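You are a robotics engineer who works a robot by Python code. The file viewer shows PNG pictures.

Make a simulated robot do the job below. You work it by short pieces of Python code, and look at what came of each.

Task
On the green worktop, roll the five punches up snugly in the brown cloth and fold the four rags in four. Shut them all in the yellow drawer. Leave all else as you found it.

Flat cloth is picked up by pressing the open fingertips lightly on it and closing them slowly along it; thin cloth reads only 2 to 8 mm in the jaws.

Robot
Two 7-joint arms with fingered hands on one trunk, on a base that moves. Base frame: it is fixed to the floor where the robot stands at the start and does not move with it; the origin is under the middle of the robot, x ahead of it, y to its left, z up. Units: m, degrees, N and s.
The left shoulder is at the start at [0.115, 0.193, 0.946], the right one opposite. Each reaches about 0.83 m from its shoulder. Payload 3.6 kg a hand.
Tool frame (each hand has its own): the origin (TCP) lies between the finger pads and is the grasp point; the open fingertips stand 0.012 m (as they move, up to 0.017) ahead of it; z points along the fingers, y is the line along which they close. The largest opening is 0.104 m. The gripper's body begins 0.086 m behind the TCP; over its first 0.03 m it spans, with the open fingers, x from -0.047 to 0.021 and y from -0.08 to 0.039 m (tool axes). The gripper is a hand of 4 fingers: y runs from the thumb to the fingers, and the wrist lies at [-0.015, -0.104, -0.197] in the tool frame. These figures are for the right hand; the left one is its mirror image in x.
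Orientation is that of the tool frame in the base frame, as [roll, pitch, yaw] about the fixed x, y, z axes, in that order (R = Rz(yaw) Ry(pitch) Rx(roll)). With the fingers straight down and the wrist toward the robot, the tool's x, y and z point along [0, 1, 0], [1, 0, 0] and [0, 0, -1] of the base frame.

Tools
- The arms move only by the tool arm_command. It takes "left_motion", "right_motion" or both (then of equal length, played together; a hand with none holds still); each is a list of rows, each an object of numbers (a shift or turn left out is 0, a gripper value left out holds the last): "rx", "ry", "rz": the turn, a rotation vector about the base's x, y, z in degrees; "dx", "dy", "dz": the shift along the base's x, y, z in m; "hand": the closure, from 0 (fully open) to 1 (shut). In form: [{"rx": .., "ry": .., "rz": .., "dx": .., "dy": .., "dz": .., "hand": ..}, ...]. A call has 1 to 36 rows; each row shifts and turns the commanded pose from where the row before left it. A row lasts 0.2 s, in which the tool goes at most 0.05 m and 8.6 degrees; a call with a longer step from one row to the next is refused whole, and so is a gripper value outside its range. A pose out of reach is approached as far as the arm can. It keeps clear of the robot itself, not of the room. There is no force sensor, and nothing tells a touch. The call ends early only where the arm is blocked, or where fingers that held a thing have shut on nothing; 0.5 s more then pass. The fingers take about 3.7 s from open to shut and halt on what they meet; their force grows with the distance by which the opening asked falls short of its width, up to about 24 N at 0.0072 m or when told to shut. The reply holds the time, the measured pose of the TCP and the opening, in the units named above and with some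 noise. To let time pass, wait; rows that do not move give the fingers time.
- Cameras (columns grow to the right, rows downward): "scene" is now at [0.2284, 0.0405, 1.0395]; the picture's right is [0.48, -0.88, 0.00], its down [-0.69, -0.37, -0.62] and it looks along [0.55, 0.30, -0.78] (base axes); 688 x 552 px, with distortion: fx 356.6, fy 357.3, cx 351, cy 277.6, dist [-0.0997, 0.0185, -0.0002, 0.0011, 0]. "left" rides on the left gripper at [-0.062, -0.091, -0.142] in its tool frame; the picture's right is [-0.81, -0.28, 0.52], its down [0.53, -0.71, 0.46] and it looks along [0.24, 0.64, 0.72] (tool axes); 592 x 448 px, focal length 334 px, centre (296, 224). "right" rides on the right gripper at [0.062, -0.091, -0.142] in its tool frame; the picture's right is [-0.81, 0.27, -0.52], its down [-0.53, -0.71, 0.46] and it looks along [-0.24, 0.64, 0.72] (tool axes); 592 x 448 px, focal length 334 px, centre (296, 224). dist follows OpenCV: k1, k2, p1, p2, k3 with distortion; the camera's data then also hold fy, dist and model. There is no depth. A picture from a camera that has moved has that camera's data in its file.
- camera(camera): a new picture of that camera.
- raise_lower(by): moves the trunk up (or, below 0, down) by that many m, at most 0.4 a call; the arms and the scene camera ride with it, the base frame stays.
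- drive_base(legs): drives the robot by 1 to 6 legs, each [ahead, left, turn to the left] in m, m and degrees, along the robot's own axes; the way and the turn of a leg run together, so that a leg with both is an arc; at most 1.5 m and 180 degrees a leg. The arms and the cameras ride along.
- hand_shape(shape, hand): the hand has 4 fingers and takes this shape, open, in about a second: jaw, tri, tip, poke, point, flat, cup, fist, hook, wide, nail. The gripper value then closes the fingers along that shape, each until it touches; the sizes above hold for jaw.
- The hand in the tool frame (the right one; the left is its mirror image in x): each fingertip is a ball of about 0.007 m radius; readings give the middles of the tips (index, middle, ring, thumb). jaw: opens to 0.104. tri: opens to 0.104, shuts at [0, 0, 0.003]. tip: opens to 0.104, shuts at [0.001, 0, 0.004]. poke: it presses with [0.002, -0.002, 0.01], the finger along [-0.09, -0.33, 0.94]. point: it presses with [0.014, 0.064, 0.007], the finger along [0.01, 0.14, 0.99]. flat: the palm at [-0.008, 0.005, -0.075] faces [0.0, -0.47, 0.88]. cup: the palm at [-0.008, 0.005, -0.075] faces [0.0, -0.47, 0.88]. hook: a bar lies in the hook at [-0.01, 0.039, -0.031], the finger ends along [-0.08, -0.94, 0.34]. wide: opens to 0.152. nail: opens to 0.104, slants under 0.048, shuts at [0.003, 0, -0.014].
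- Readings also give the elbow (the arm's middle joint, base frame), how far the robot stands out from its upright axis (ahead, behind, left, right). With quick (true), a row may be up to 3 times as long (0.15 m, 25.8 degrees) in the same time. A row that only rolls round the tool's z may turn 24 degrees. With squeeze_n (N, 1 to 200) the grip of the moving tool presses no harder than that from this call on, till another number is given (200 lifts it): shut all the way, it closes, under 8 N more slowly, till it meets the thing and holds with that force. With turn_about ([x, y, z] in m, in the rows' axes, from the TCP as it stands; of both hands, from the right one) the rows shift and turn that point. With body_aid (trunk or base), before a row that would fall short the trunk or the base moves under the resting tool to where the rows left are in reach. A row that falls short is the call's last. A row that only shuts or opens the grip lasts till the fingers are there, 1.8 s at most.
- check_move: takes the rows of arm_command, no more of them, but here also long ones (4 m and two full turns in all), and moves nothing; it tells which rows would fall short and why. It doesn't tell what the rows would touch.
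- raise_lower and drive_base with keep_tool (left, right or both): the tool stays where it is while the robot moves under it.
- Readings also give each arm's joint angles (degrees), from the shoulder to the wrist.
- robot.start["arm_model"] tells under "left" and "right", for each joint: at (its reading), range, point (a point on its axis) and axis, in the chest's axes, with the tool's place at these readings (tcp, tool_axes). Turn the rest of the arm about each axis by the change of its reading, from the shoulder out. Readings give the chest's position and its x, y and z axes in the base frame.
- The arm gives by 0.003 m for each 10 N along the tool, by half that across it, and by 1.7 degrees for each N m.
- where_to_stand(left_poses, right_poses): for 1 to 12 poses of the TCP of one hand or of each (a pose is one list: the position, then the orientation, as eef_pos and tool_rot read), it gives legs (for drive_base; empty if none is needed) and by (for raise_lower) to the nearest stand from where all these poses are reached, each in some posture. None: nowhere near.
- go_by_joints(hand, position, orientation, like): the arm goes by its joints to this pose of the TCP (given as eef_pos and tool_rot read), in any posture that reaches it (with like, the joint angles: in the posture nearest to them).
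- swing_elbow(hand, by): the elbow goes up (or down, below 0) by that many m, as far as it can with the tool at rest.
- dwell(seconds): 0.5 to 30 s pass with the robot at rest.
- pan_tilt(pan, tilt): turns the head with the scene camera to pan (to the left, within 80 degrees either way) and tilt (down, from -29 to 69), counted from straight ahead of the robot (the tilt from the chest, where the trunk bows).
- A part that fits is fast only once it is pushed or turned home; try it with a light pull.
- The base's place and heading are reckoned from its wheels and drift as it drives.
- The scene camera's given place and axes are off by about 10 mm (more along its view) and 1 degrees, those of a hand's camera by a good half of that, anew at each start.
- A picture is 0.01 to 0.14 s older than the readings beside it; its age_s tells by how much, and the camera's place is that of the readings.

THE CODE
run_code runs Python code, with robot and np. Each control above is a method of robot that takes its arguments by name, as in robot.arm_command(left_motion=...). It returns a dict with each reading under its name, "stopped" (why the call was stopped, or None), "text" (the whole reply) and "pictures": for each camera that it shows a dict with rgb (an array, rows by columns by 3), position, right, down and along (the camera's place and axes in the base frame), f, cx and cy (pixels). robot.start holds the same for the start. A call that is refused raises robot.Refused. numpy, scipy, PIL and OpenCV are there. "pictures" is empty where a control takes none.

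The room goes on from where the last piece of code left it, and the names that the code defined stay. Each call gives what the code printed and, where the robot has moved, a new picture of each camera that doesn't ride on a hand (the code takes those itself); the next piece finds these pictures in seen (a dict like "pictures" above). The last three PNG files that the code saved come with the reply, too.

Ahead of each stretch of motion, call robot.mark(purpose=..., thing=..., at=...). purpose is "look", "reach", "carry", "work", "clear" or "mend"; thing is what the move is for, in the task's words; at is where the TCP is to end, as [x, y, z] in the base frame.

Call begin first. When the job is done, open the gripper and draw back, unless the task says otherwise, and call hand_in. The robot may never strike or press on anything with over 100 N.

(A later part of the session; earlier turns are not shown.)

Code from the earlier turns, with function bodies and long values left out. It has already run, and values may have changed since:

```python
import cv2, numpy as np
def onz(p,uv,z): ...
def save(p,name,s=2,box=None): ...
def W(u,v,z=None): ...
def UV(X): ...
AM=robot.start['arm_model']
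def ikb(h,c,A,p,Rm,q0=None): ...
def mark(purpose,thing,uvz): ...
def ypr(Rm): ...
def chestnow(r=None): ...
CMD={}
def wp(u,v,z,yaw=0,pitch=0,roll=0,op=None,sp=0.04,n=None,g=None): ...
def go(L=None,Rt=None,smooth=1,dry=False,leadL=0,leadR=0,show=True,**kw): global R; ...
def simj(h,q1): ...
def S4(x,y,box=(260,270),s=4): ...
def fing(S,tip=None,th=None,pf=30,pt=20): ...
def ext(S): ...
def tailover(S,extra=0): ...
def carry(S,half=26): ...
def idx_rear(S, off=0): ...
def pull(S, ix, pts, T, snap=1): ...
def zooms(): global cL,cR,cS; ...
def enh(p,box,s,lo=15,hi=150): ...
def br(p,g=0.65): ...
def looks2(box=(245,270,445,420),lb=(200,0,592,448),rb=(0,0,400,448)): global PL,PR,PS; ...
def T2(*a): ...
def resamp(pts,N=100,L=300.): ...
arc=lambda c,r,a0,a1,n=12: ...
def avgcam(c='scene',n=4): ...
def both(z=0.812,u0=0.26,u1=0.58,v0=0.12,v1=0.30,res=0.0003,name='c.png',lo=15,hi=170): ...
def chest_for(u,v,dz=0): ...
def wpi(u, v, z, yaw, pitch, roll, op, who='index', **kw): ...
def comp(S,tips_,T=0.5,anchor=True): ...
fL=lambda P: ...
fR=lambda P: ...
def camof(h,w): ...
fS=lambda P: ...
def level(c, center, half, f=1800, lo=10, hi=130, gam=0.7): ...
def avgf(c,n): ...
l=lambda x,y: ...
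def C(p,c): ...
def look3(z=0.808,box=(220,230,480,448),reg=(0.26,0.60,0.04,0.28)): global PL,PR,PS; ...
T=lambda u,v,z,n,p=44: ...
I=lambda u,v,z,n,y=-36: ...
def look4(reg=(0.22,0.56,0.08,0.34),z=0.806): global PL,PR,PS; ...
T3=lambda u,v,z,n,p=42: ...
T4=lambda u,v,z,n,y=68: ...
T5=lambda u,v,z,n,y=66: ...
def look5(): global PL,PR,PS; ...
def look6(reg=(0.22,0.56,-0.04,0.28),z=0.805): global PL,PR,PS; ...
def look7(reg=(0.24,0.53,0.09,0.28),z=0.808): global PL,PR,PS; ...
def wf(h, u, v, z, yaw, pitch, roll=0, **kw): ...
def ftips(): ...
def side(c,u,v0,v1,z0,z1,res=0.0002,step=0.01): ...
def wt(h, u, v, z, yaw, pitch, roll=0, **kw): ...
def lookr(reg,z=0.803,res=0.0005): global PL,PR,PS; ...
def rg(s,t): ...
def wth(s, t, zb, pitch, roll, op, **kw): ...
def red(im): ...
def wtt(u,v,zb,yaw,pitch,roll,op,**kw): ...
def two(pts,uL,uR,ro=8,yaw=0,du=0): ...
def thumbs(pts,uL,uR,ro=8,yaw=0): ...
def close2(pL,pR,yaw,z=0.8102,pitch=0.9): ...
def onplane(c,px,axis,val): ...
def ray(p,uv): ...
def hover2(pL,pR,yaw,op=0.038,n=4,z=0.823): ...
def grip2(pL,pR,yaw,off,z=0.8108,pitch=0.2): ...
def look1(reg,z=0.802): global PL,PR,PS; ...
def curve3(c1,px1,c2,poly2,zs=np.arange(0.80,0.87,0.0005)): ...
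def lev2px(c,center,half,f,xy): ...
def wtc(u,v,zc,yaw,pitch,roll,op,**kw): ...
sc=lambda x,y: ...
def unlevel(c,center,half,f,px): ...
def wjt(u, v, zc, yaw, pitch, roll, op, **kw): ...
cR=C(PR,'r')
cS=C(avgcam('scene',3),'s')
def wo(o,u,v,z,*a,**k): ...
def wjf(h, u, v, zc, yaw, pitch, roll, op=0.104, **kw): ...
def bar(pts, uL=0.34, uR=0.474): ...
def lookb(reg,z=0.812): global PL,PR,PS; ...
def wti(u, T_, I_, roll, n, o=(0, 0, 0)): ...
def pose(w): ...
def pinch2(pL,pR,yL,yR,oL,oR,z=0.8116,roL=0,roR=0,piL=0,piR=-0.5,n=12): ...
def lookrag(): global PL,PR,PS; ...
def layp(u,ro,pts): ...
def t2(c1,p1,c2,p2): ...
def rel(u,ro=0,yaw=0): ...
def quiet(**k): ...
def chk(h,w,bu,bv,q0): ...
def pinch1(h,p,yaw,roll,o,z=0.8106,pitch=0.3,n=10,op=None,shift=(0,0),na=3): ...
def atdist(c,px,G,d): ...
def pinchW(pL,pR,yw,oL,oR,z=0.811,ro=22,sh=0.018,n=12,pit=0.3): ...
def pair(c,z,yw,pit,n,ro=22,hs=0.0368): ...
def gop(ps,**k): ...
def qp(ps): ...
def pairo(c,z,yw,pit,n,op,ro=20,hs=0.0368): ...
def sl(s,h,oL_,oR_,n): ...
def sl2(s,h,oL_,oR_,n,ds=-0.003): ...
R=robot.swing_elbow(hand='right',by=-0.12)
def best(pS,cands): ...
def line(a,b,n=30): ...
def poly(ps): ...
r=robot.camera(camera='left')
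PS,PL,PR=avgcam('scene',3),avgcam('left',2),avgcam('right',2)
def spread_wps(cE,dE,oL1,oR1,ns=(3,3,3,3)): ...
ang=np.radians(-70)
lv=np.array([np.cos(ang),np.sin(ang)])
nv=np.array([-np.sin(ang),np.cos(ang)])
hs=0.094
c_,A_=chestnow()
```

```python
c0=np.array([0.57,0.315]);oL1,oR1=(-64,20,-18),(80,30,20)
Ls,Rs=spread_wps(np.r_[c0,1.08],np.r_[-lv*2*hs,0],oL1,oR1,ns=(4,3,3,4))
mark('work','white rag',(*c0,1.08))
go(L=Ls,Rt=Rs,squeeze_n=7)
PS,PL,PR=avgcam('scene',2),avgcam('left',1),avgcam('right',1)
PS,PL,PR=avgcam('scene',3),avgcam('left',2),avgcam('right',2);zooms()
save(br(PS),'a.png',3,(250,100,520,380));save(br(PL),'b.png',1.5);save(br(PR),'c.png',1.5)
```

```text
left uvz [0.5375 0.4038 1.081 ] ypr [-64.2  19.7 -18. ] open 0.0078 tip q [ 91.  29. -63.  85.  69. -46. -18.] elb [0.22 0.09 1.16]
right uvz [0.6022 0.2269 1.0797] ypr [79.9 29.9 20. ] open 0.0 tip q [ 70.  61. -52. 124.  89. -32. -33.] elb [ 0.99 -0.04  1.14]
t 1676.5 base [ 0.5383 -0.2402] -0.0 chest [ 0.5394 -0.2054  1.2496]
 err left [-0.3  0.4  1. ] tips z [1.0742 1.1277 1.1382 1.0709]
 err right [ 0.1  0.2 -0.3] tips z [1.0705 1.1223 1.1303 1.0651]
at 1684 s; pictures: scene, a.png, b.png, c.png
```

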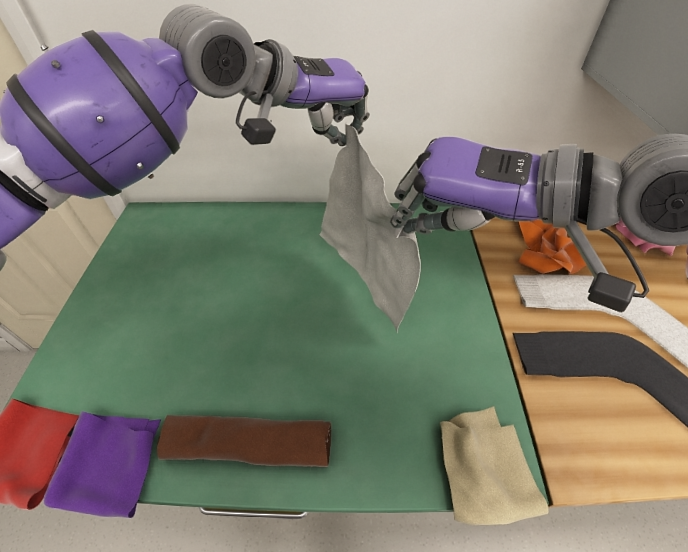

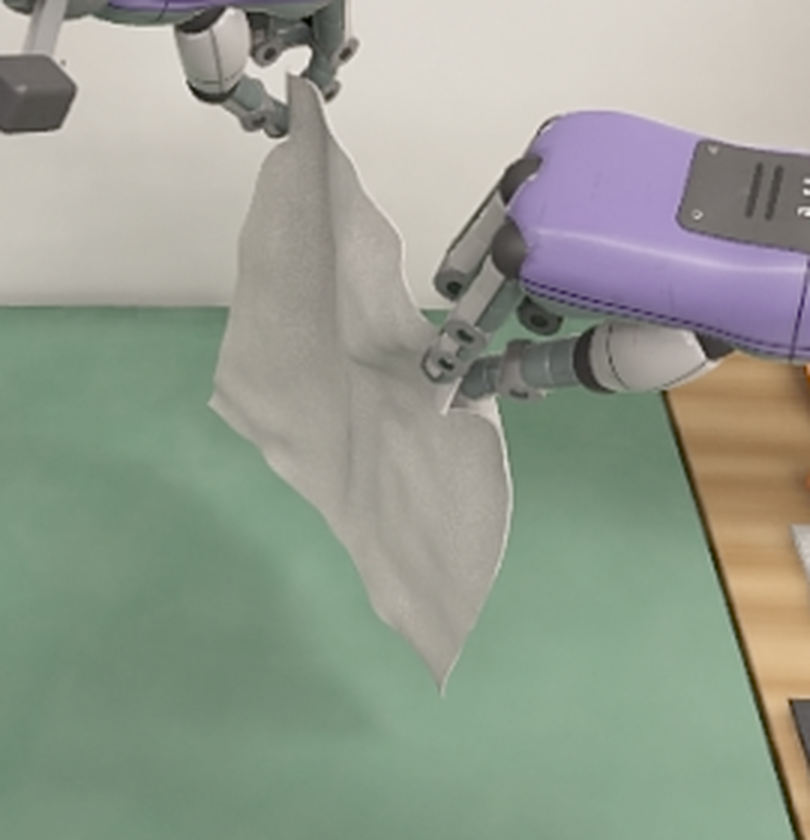

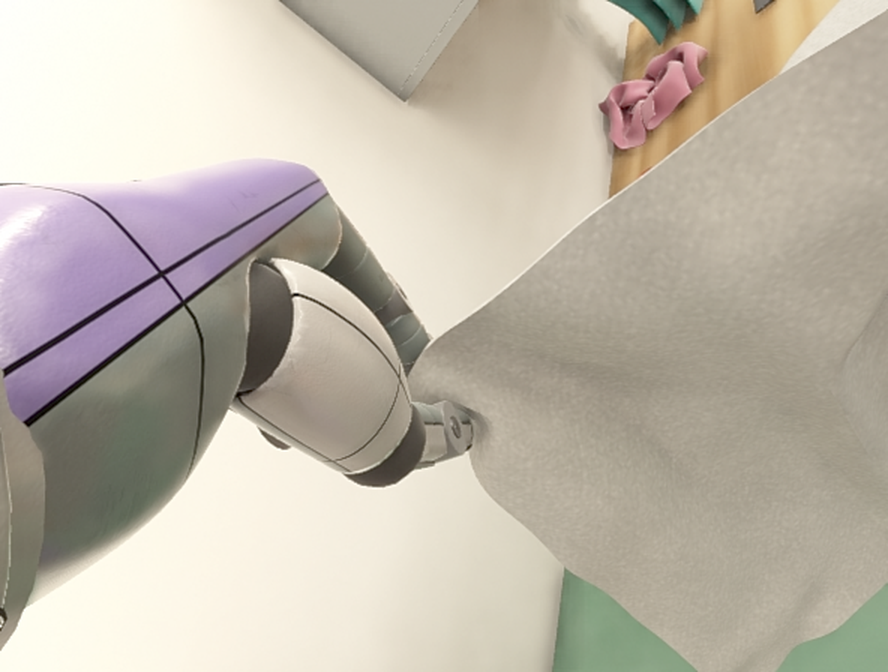

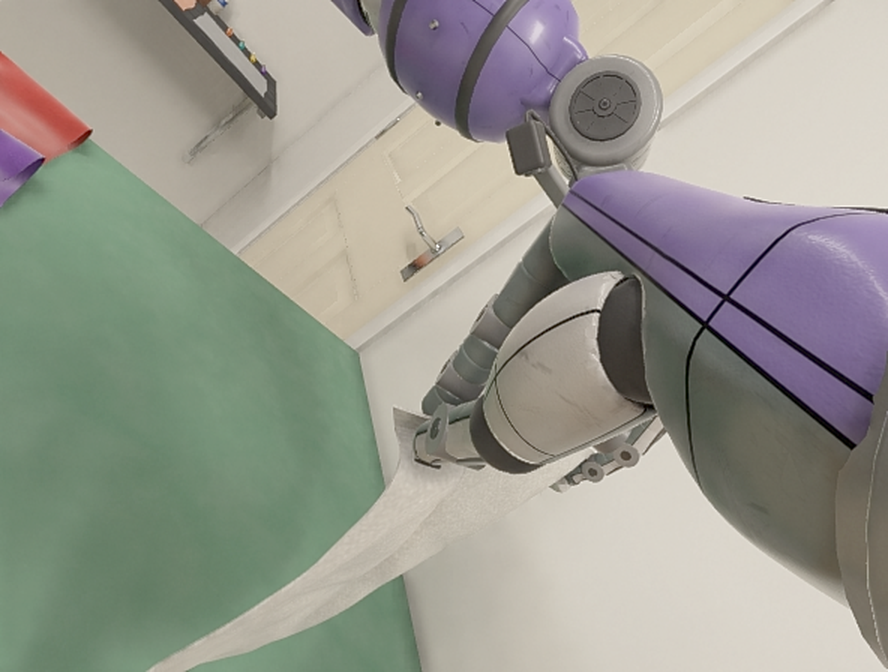

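```python
gl=W(0.539,0.405,1.079);gr=W(0.600,0.228,1.075)
for d in (0.22,0.23,0.24):
    print(d,atdist(cS,(319.7,234.3),gl,d),atdist(cS,(397.7,331.7),gr,d))
for z in (0.84,0.85,0.86):
    for p in [(319.7,234.3),(338,253),(358,270),(376,305),(397.7,331.7)]:
        X=UV(onz(cS,np.array(p,float),z).ravel());print(z,p,np.round(X[:2],3),'s,l',np.round([(X[:2]-c0)@nv,(X[:2]-c0)@lv],3))
```

```text
0.22 [array([0.515, 0.187, 1.096]), array([0.485, 0.434, 0.868])] [array([0.571, 0.032, 1.172]), array([0.62 , 0.229, 0.856])]
0.23 [array([0.516, 0.178, 1.104]), array([0.483, 0.443, 0.859])] [array([0.57 , 0.026, 1.181]), array([0.622, 0.235, 0.846])]
0.24 [array([0.518, 0.168, 1.113]), array([0.482, 0.452, 0.851])] [array([0.568, 0.02 , 1.191]), array([0.623, 0.241, 0.836])]
0.84 (319.7, 234.3) [0.481 0.464] s,l [-0.033 -0.17 ]
0.84 (338, 253) [0.52  0.412] s,l [-0.014 -0.108]
0.84 (358, 270) [0.558 0.37 ] s,l [ 0.008 -0.055]
0.84 (376, 305) [0.589 0.291] s,l [0.01  0.029]
0.84 (397.7, 331.7) [0.622 0.239] s,l [0.023 0.089]
0.85 (319.7, 234.3) [0.482 0.453] s,l [-0.035 -0.159]
0.85 (338, 253) [0.52  0.402] s,l [-0.017 -0.099]
0.85 (358, 270) [0.558 0.361] s,l [ 0.004 -0.047]
0.85 (376, 305) [0.588 0.284] s,l [0.006 0.036]
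0.85 (397.7, 331.7) [0.621 0.233] s,l [0.02  0.095]
0.86 (319.7, 234.3) [0.484 0.442] s,l [-0.038 -0.149]
0.86 (338, 253) [0.521 0.393] s,l [-0.02 -0.09]
0.86 (358, 270) [0.558 0.352] s,l [ 0.001 -0.039]
0.86 (376, 305) [0.587 0.277] s,l [0.003 0.042]
0.86 (397.7, 331.7) [0.619 0.227] s,l [0.016 0.1  ]
at 1684 s; pictures: none, as the robot has not moved
```

```python
hs=0.0968
def sl3(s,h,n,dzL=-0.012,oL_=None,oR_=None):
    a,b=sl(s,h,oL_ or oL1,oR_ or oR1,n);a['p']=a['p']+np.array([0,0,dzL]);return a,b
ps=[sl3(0.035,0.255,2),sl3(0.02,0.232,2),sl3(-0.01,0.219,2),sl3(-0.045,0.205,2),sl3(-0.095,0.162,3),sl3(-0.15,0.108,4)]
print(qp(ps))
mark('work','white rag',(*(c0-0.15*nv),0.91))
gop(ps,squeeze_n=7)
lookr((0.34,0.74,0.12,0.52),res=0.0006)
```

```text
(True, 'rows 15 in reach\n')
left uvz [0.3956 0.3547 0.8998] ypr [-64.2  19.8 -18. ] open 0.0078 tip q [ 67.  47. -61.  86.  90. -27. -52.] elb [ 0.13 -0.01  1.09]
right uvz [0.463  0.1727 0.9093] ypr [79.9 29.8 19.9] open 0.0 tip q [ 46.  34. -59. 117.  38. -29. -17.] elb [ 0.89 -0.06  1.  ]
t 1692.6 base [ 0.5383 -0.2402] -0.0 chest [ 0.5394 -0.2054  1.2495]
 err left [-0.3  0.   1.8] tips z [0.8931 0.9465 0.9569 0.8897]
 err right [ 0.8  0.  -0.7] tips z [0.9001 0.9519 0.96   0.8947]
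at 1697 s; pictures: scene, a.png, b.png, c.png
```

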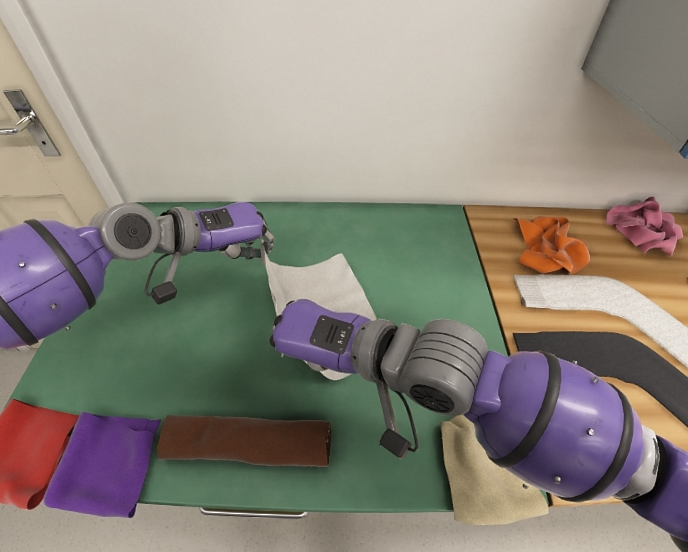

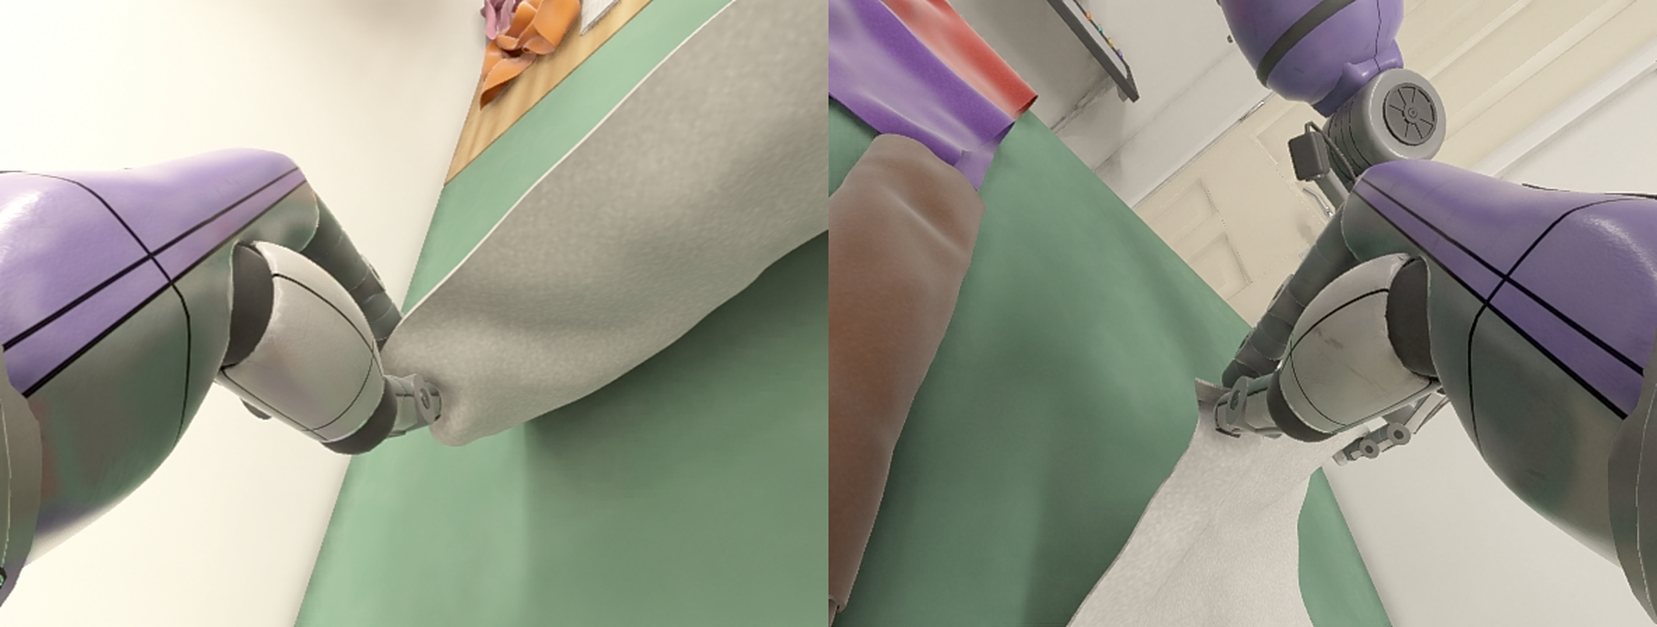

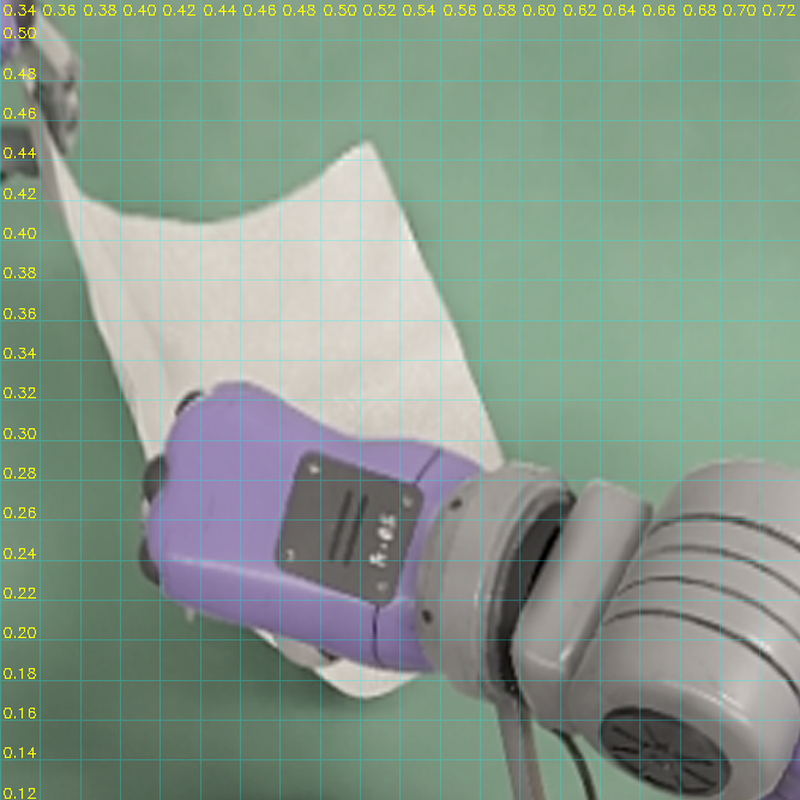

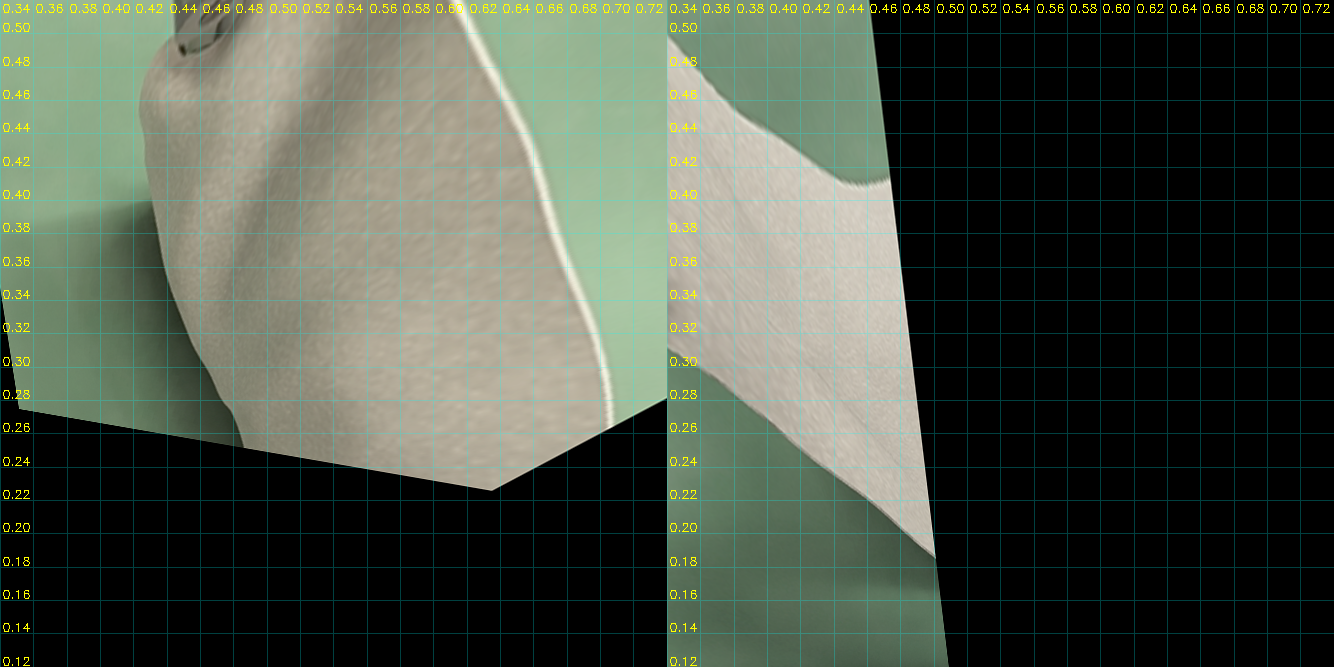

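```python
save(br(PS),'a.png',7,(240,220,380,400))
save(br(PR),'b.png',5,(240,230,440,370))
save(br(PL),'c.png',5,(240,200,400,340))
```

```text
at 1697 s; pictures: a.png, b.png, c.png
```

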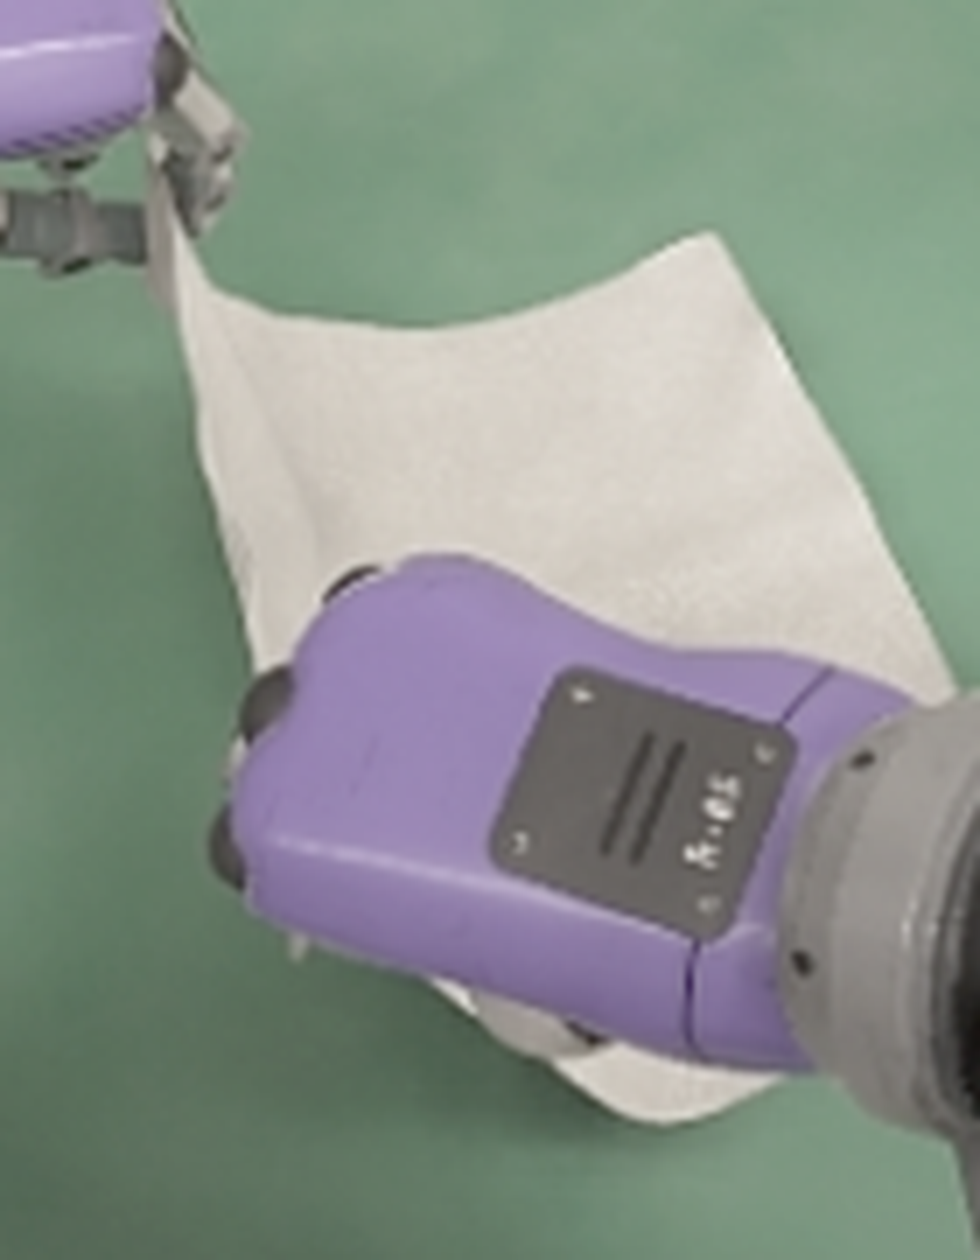

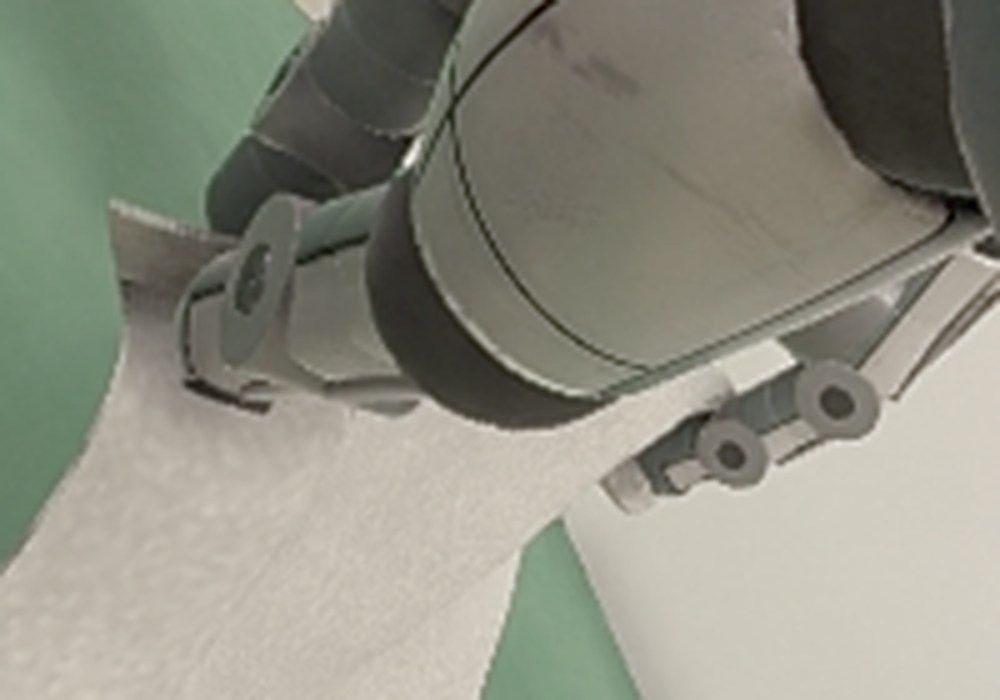

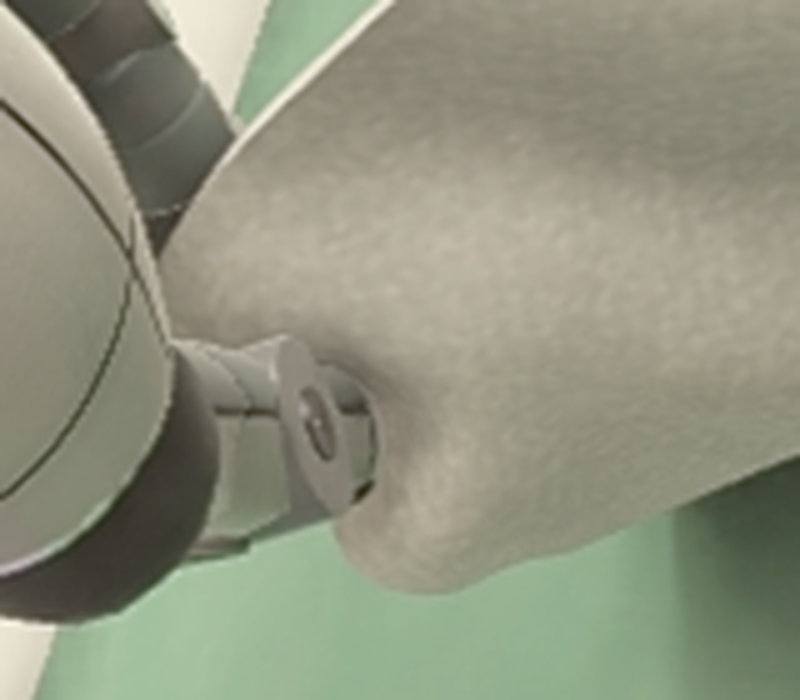

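```python
a=t2(cS,(240+297/7,220+962/7),cR,(240+110/5,230+200/5));b=t2(cS,(240+152/7,220+125/7),cR,(240+733/5,230+378/5))
print(a,b)
for X,h in ((a[0],'right'),(b[0],'left')):
    d=X-UV(R[h+'_eef_pos']);print(h,'s,l,z',np.round([d[:2]@nv,d[:2]@lv,d[2]],4))
ftips()
```

```text
(array([0.456, 0.16 , 0.897]), 0.0008) (array([0.393, 0.366, 0.918]), 0.0046)
right s,l,z [-0.0109  0.0096 -0.0123]
left s,l,z [ 0.0014 -0.0115  0.0182]
left [[0.4033, 0.3572, 0.9001], [0.381, 0.3354, 0.9535], [0.3685, 0.3463, 0.9639], [0.3904, 0.3533, 0.8967]]
right [[0.4568, 0.1744, 0.9071], [0.4912, 0.1559, 0.9589], [0.5008, 0.167, 0.967], [0.4697, 0.1743, 0.9017]]
at 1697 s; pictures: none, as the robot has not moved
```

```python
lv=np.array([0.373,-0.928]);nv=np.array([0.928,0.373]);F_=np.array([0.525,0.449])
def sl4(sL,hL,sR,hR,n,pL=20,dl=0.0):
    return wp(*(F_+0.016*lv+sL*nv),0.802+hL,-66,pL,-18,n=n),wp(*(F_+(0.016+0.195+dl)*lv+sR*nv),0.802+hR,80,30,20,n=n)
for h in ('left','right'):
    d=UV(CMD[h][0])[:2]-F_;print(h,d@lv,d@nv)
ps=[sl4(-0.146,0.081,-0.152,0.090,2,18),sl4(-0.112,0.078,-0.112,0.085,2,14),sl4(-0.064,0.055,-0.058,0.061,3,10,0.001),sl4(-0.027,0.028,-0.016,0.030,4,6,0.002)]
print(qp(ps))
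mark('work','white rag',(*(F_+0.11*lv-0.02*nv),0.83))
gop(ps,squeeze_n=7)
lookr((0.36,0.70,0.14,0.48),res=0.0005)
```

```text
left 0.03940832171274117 -0.1549581284723276
right 0.23293248192318183 -0.1613683511926119
(True, 'rows 11 in reach\n')
left uvz [0.5061 0.4243 0.8313] ypr [-66.2   6.1 -17.8] open 0.0078 tip q [ 79.  16. -70.  48.  80. -34. -53.] elb [0.29 0.08 1.09]
right uvz [0.5897 0.2457 0.8314] ypr [80.4 30.1 20. ] open 0.0 tip q [  91.   44. -121.   92.   61.   22.  -12.] elb [0.93 0.04 1.15]
t 1705.2 base [ 0.5383 -0.2402] 0.1 chest [ 0.5394 -0.2052  1.2491]
 err left [0.2 0.2 1.3] tips z [0.8227 0.8816 0.8932 0.8225]
 err right [ 0.1  0.3 -0.6] tips z [0.8222 0.8738 0.8819 0.8175]
at 1707 s; pictures: scene, a.png, b.png, c.png
```

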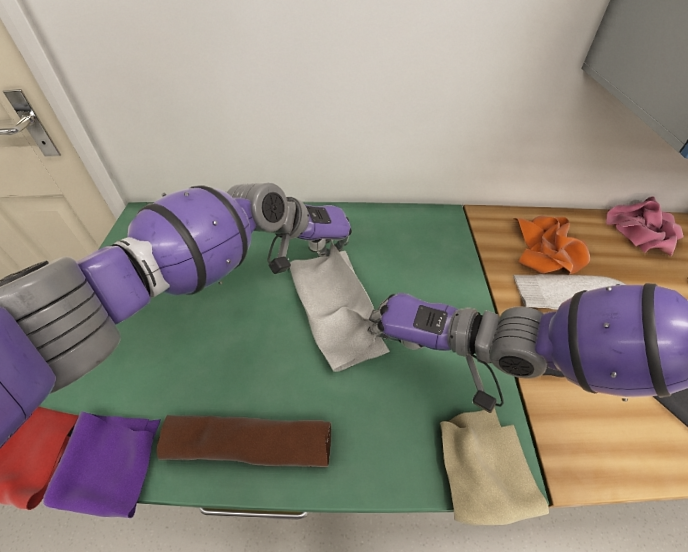

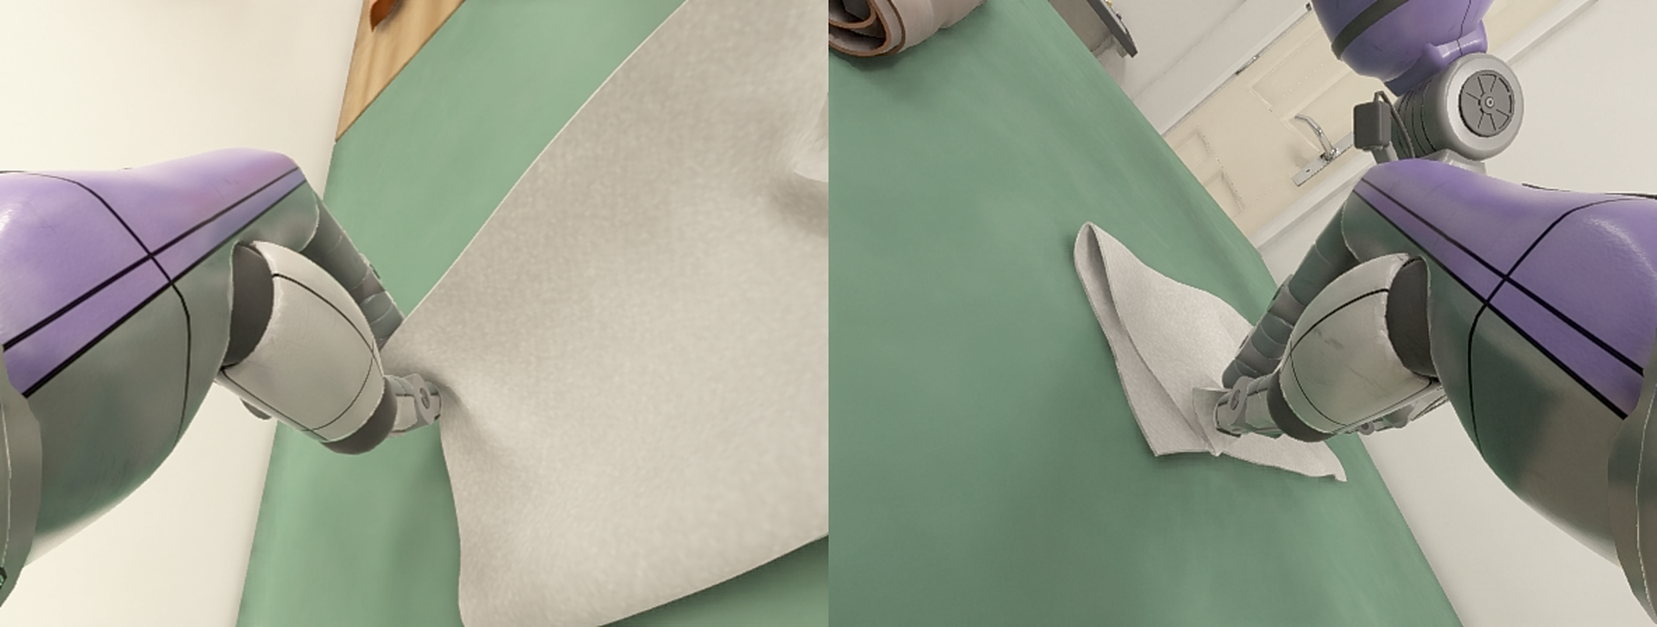

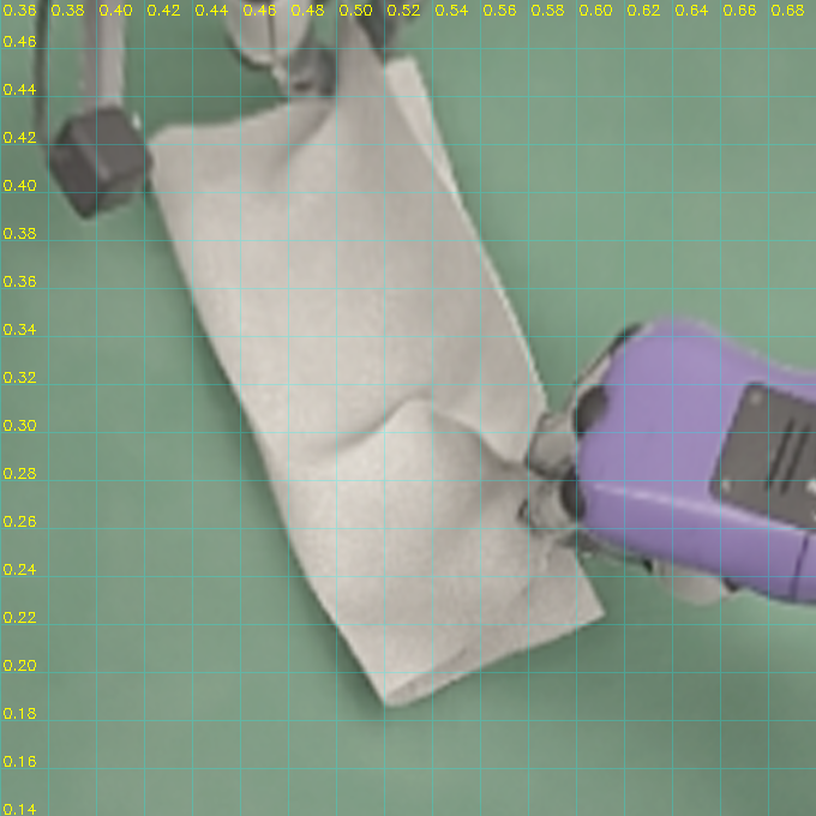

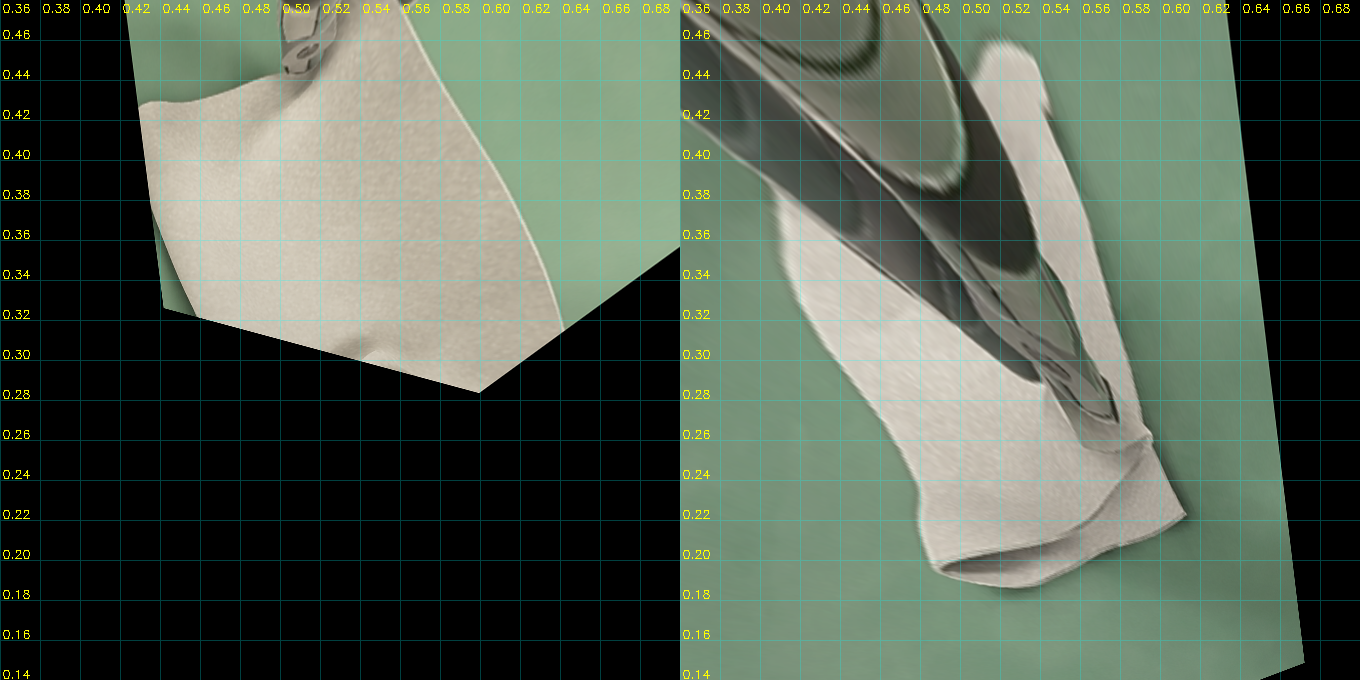

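```python
def sl5(sL,hL,sR,hR,n,op=None,dlL=0,dlR=0,pL=6):
    return wp(*(F_+(0.014+dlL)*lv+sL*nv),0.802+hL,-66,pL,-18,n=n,op=op),wp(*(F_+(0.214+dlR)*lv+sR*nv),0.802+hR,80,30,20,n=n,op=op)
ps=[sl5(-0.022,0.020,-0.015,0.024,2),sl5(-0.010,0.020,-0.004,0.022,6,op=0.026)]
ps2=[sl5(0.012,0.024,0.022,0.026,2,op=0.026,dlL=-0.002,dlR=0.008),sl5(0.035,0.05,0.05,0.05,2,op=0.032,dlL=-0.002,dlR=0.012)]
print(qp(ps+ps2))
mark('clear','white rag',(*(F_+0.11*lv+0.04*nv),0.85))
try: gop(ps,smooth=0,squeeze_n=7,show=False)
except RuntimeError as e: print(e)
gop(ps2,squeeze_n=7)
lookr((0.36,0.70,0.14,0.48),res=0.0005)
```

```text
(True, 'rows 12 in reach\n')
left uvz [0.5614 0.4508 0.8527] ypr [-66.2   6.1 -17.8] open 0.0307 tip q [ 84.   1. -67.  28.  84. -35. -61.] elb [0.37 0.1  1.11]
right uvz [0.656  0.2584 0.851 ] ypr [79.9 30.  20. ] open 0.0322 tip q [  98.   50. -127.   90.   48.   28.    3.] elb [0.96 0.02 1.18]
t 1710.2 base [ 0.5383 -0.2402] 0.1 chest [ 0.5391 -0.2053  1.2495]
 err left [-0.5 -0.1  0.7] tips z [0.844  0.8923 0.9055 0.841 ]
 err right [ 0.3  0.4 -1. ] tips z [0.8519 0.8828 0.8929 0.8293]
at 1710 s; pictures: scene, a.png, b.png, c.png
```

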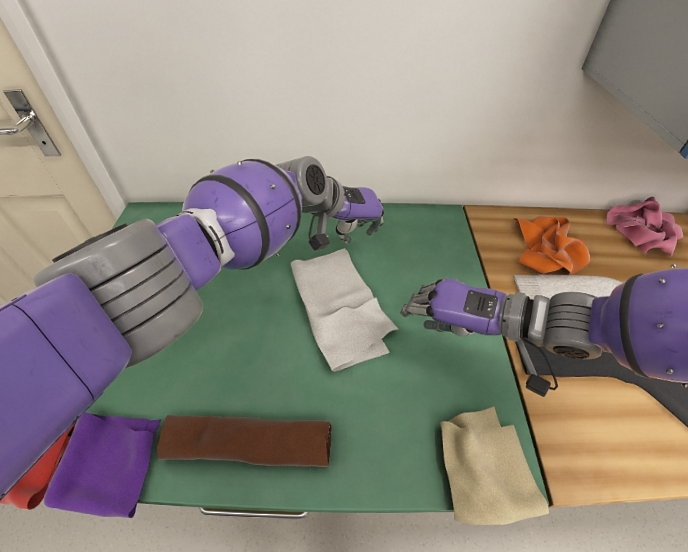

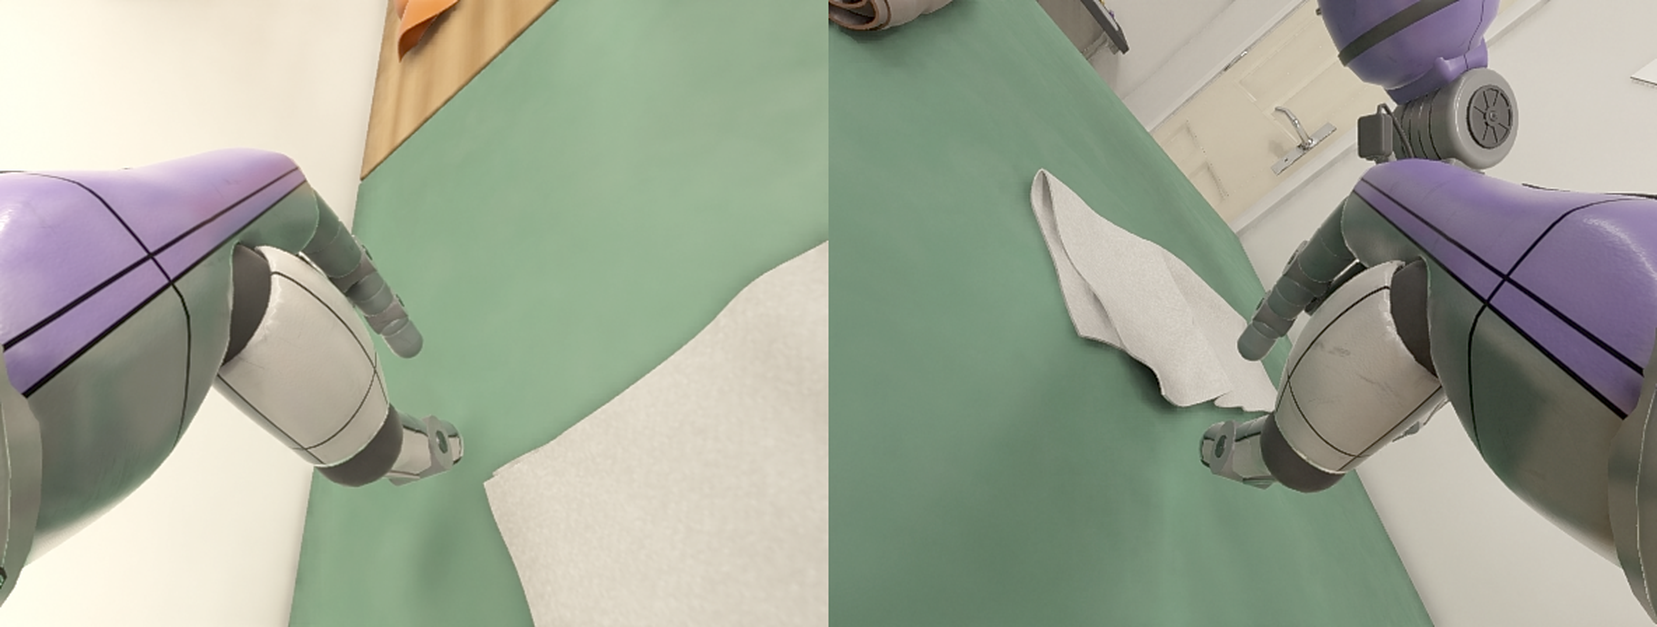

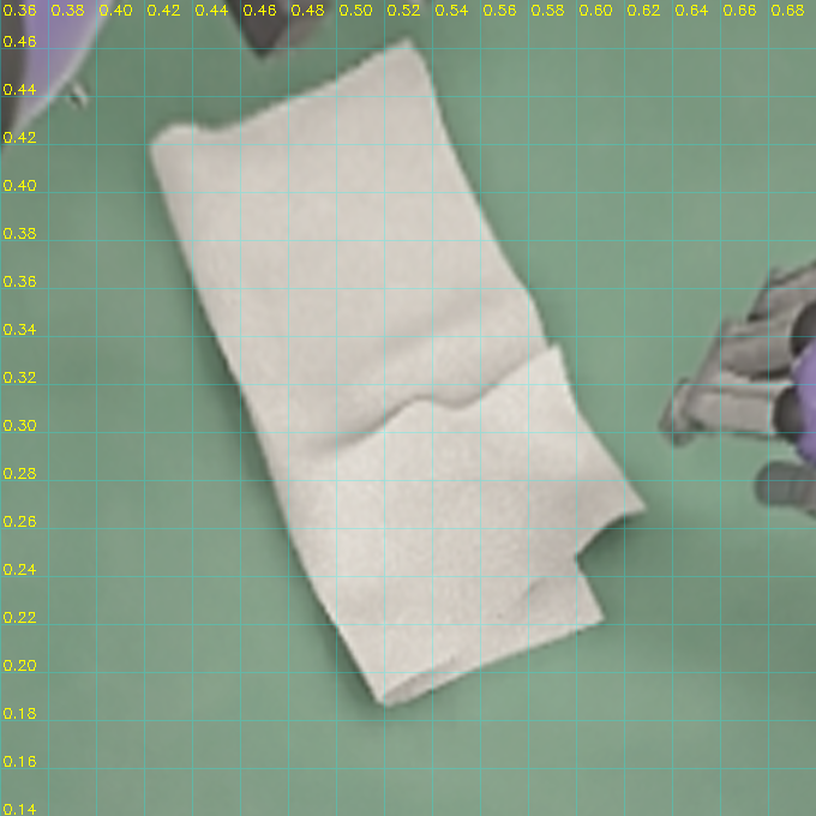

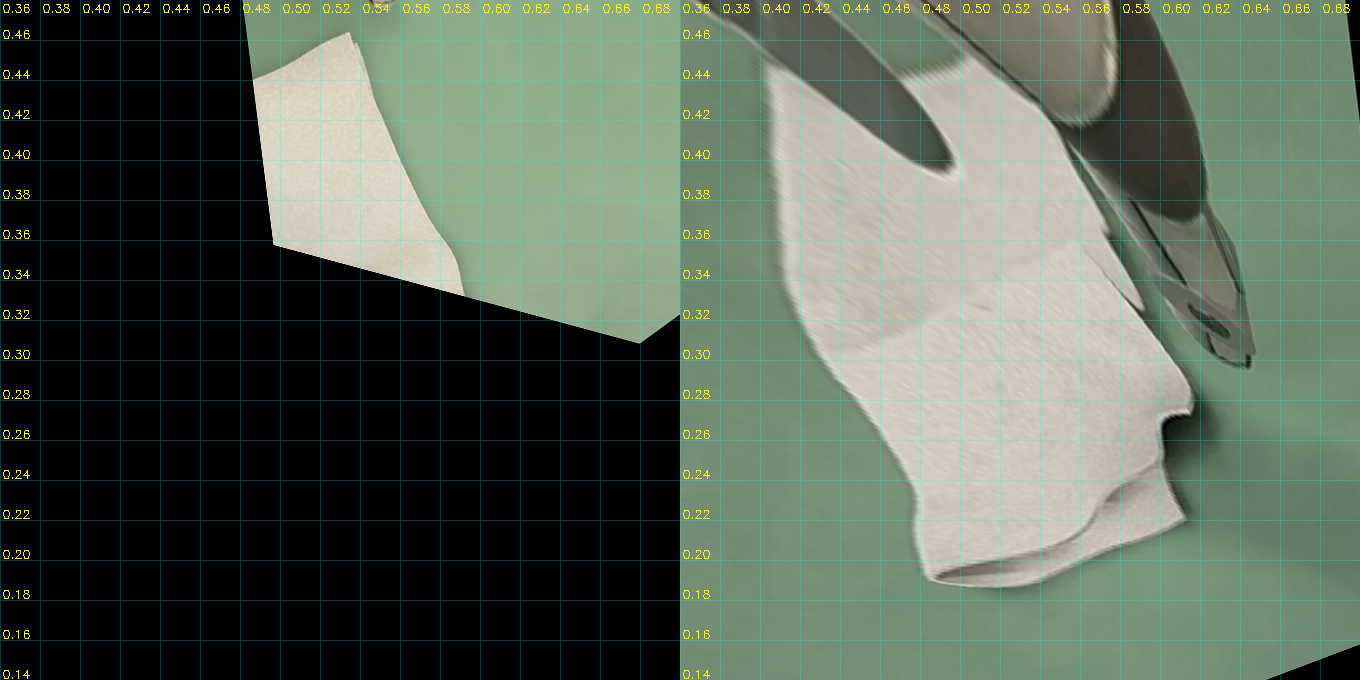

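```python
save(br(PS),'a.png',9,(320,280,420,380))
save(br(PR),'b.png',5,(130,110,330,310))
```

```text
at 1710 s; pictures: a.png, b.png
```

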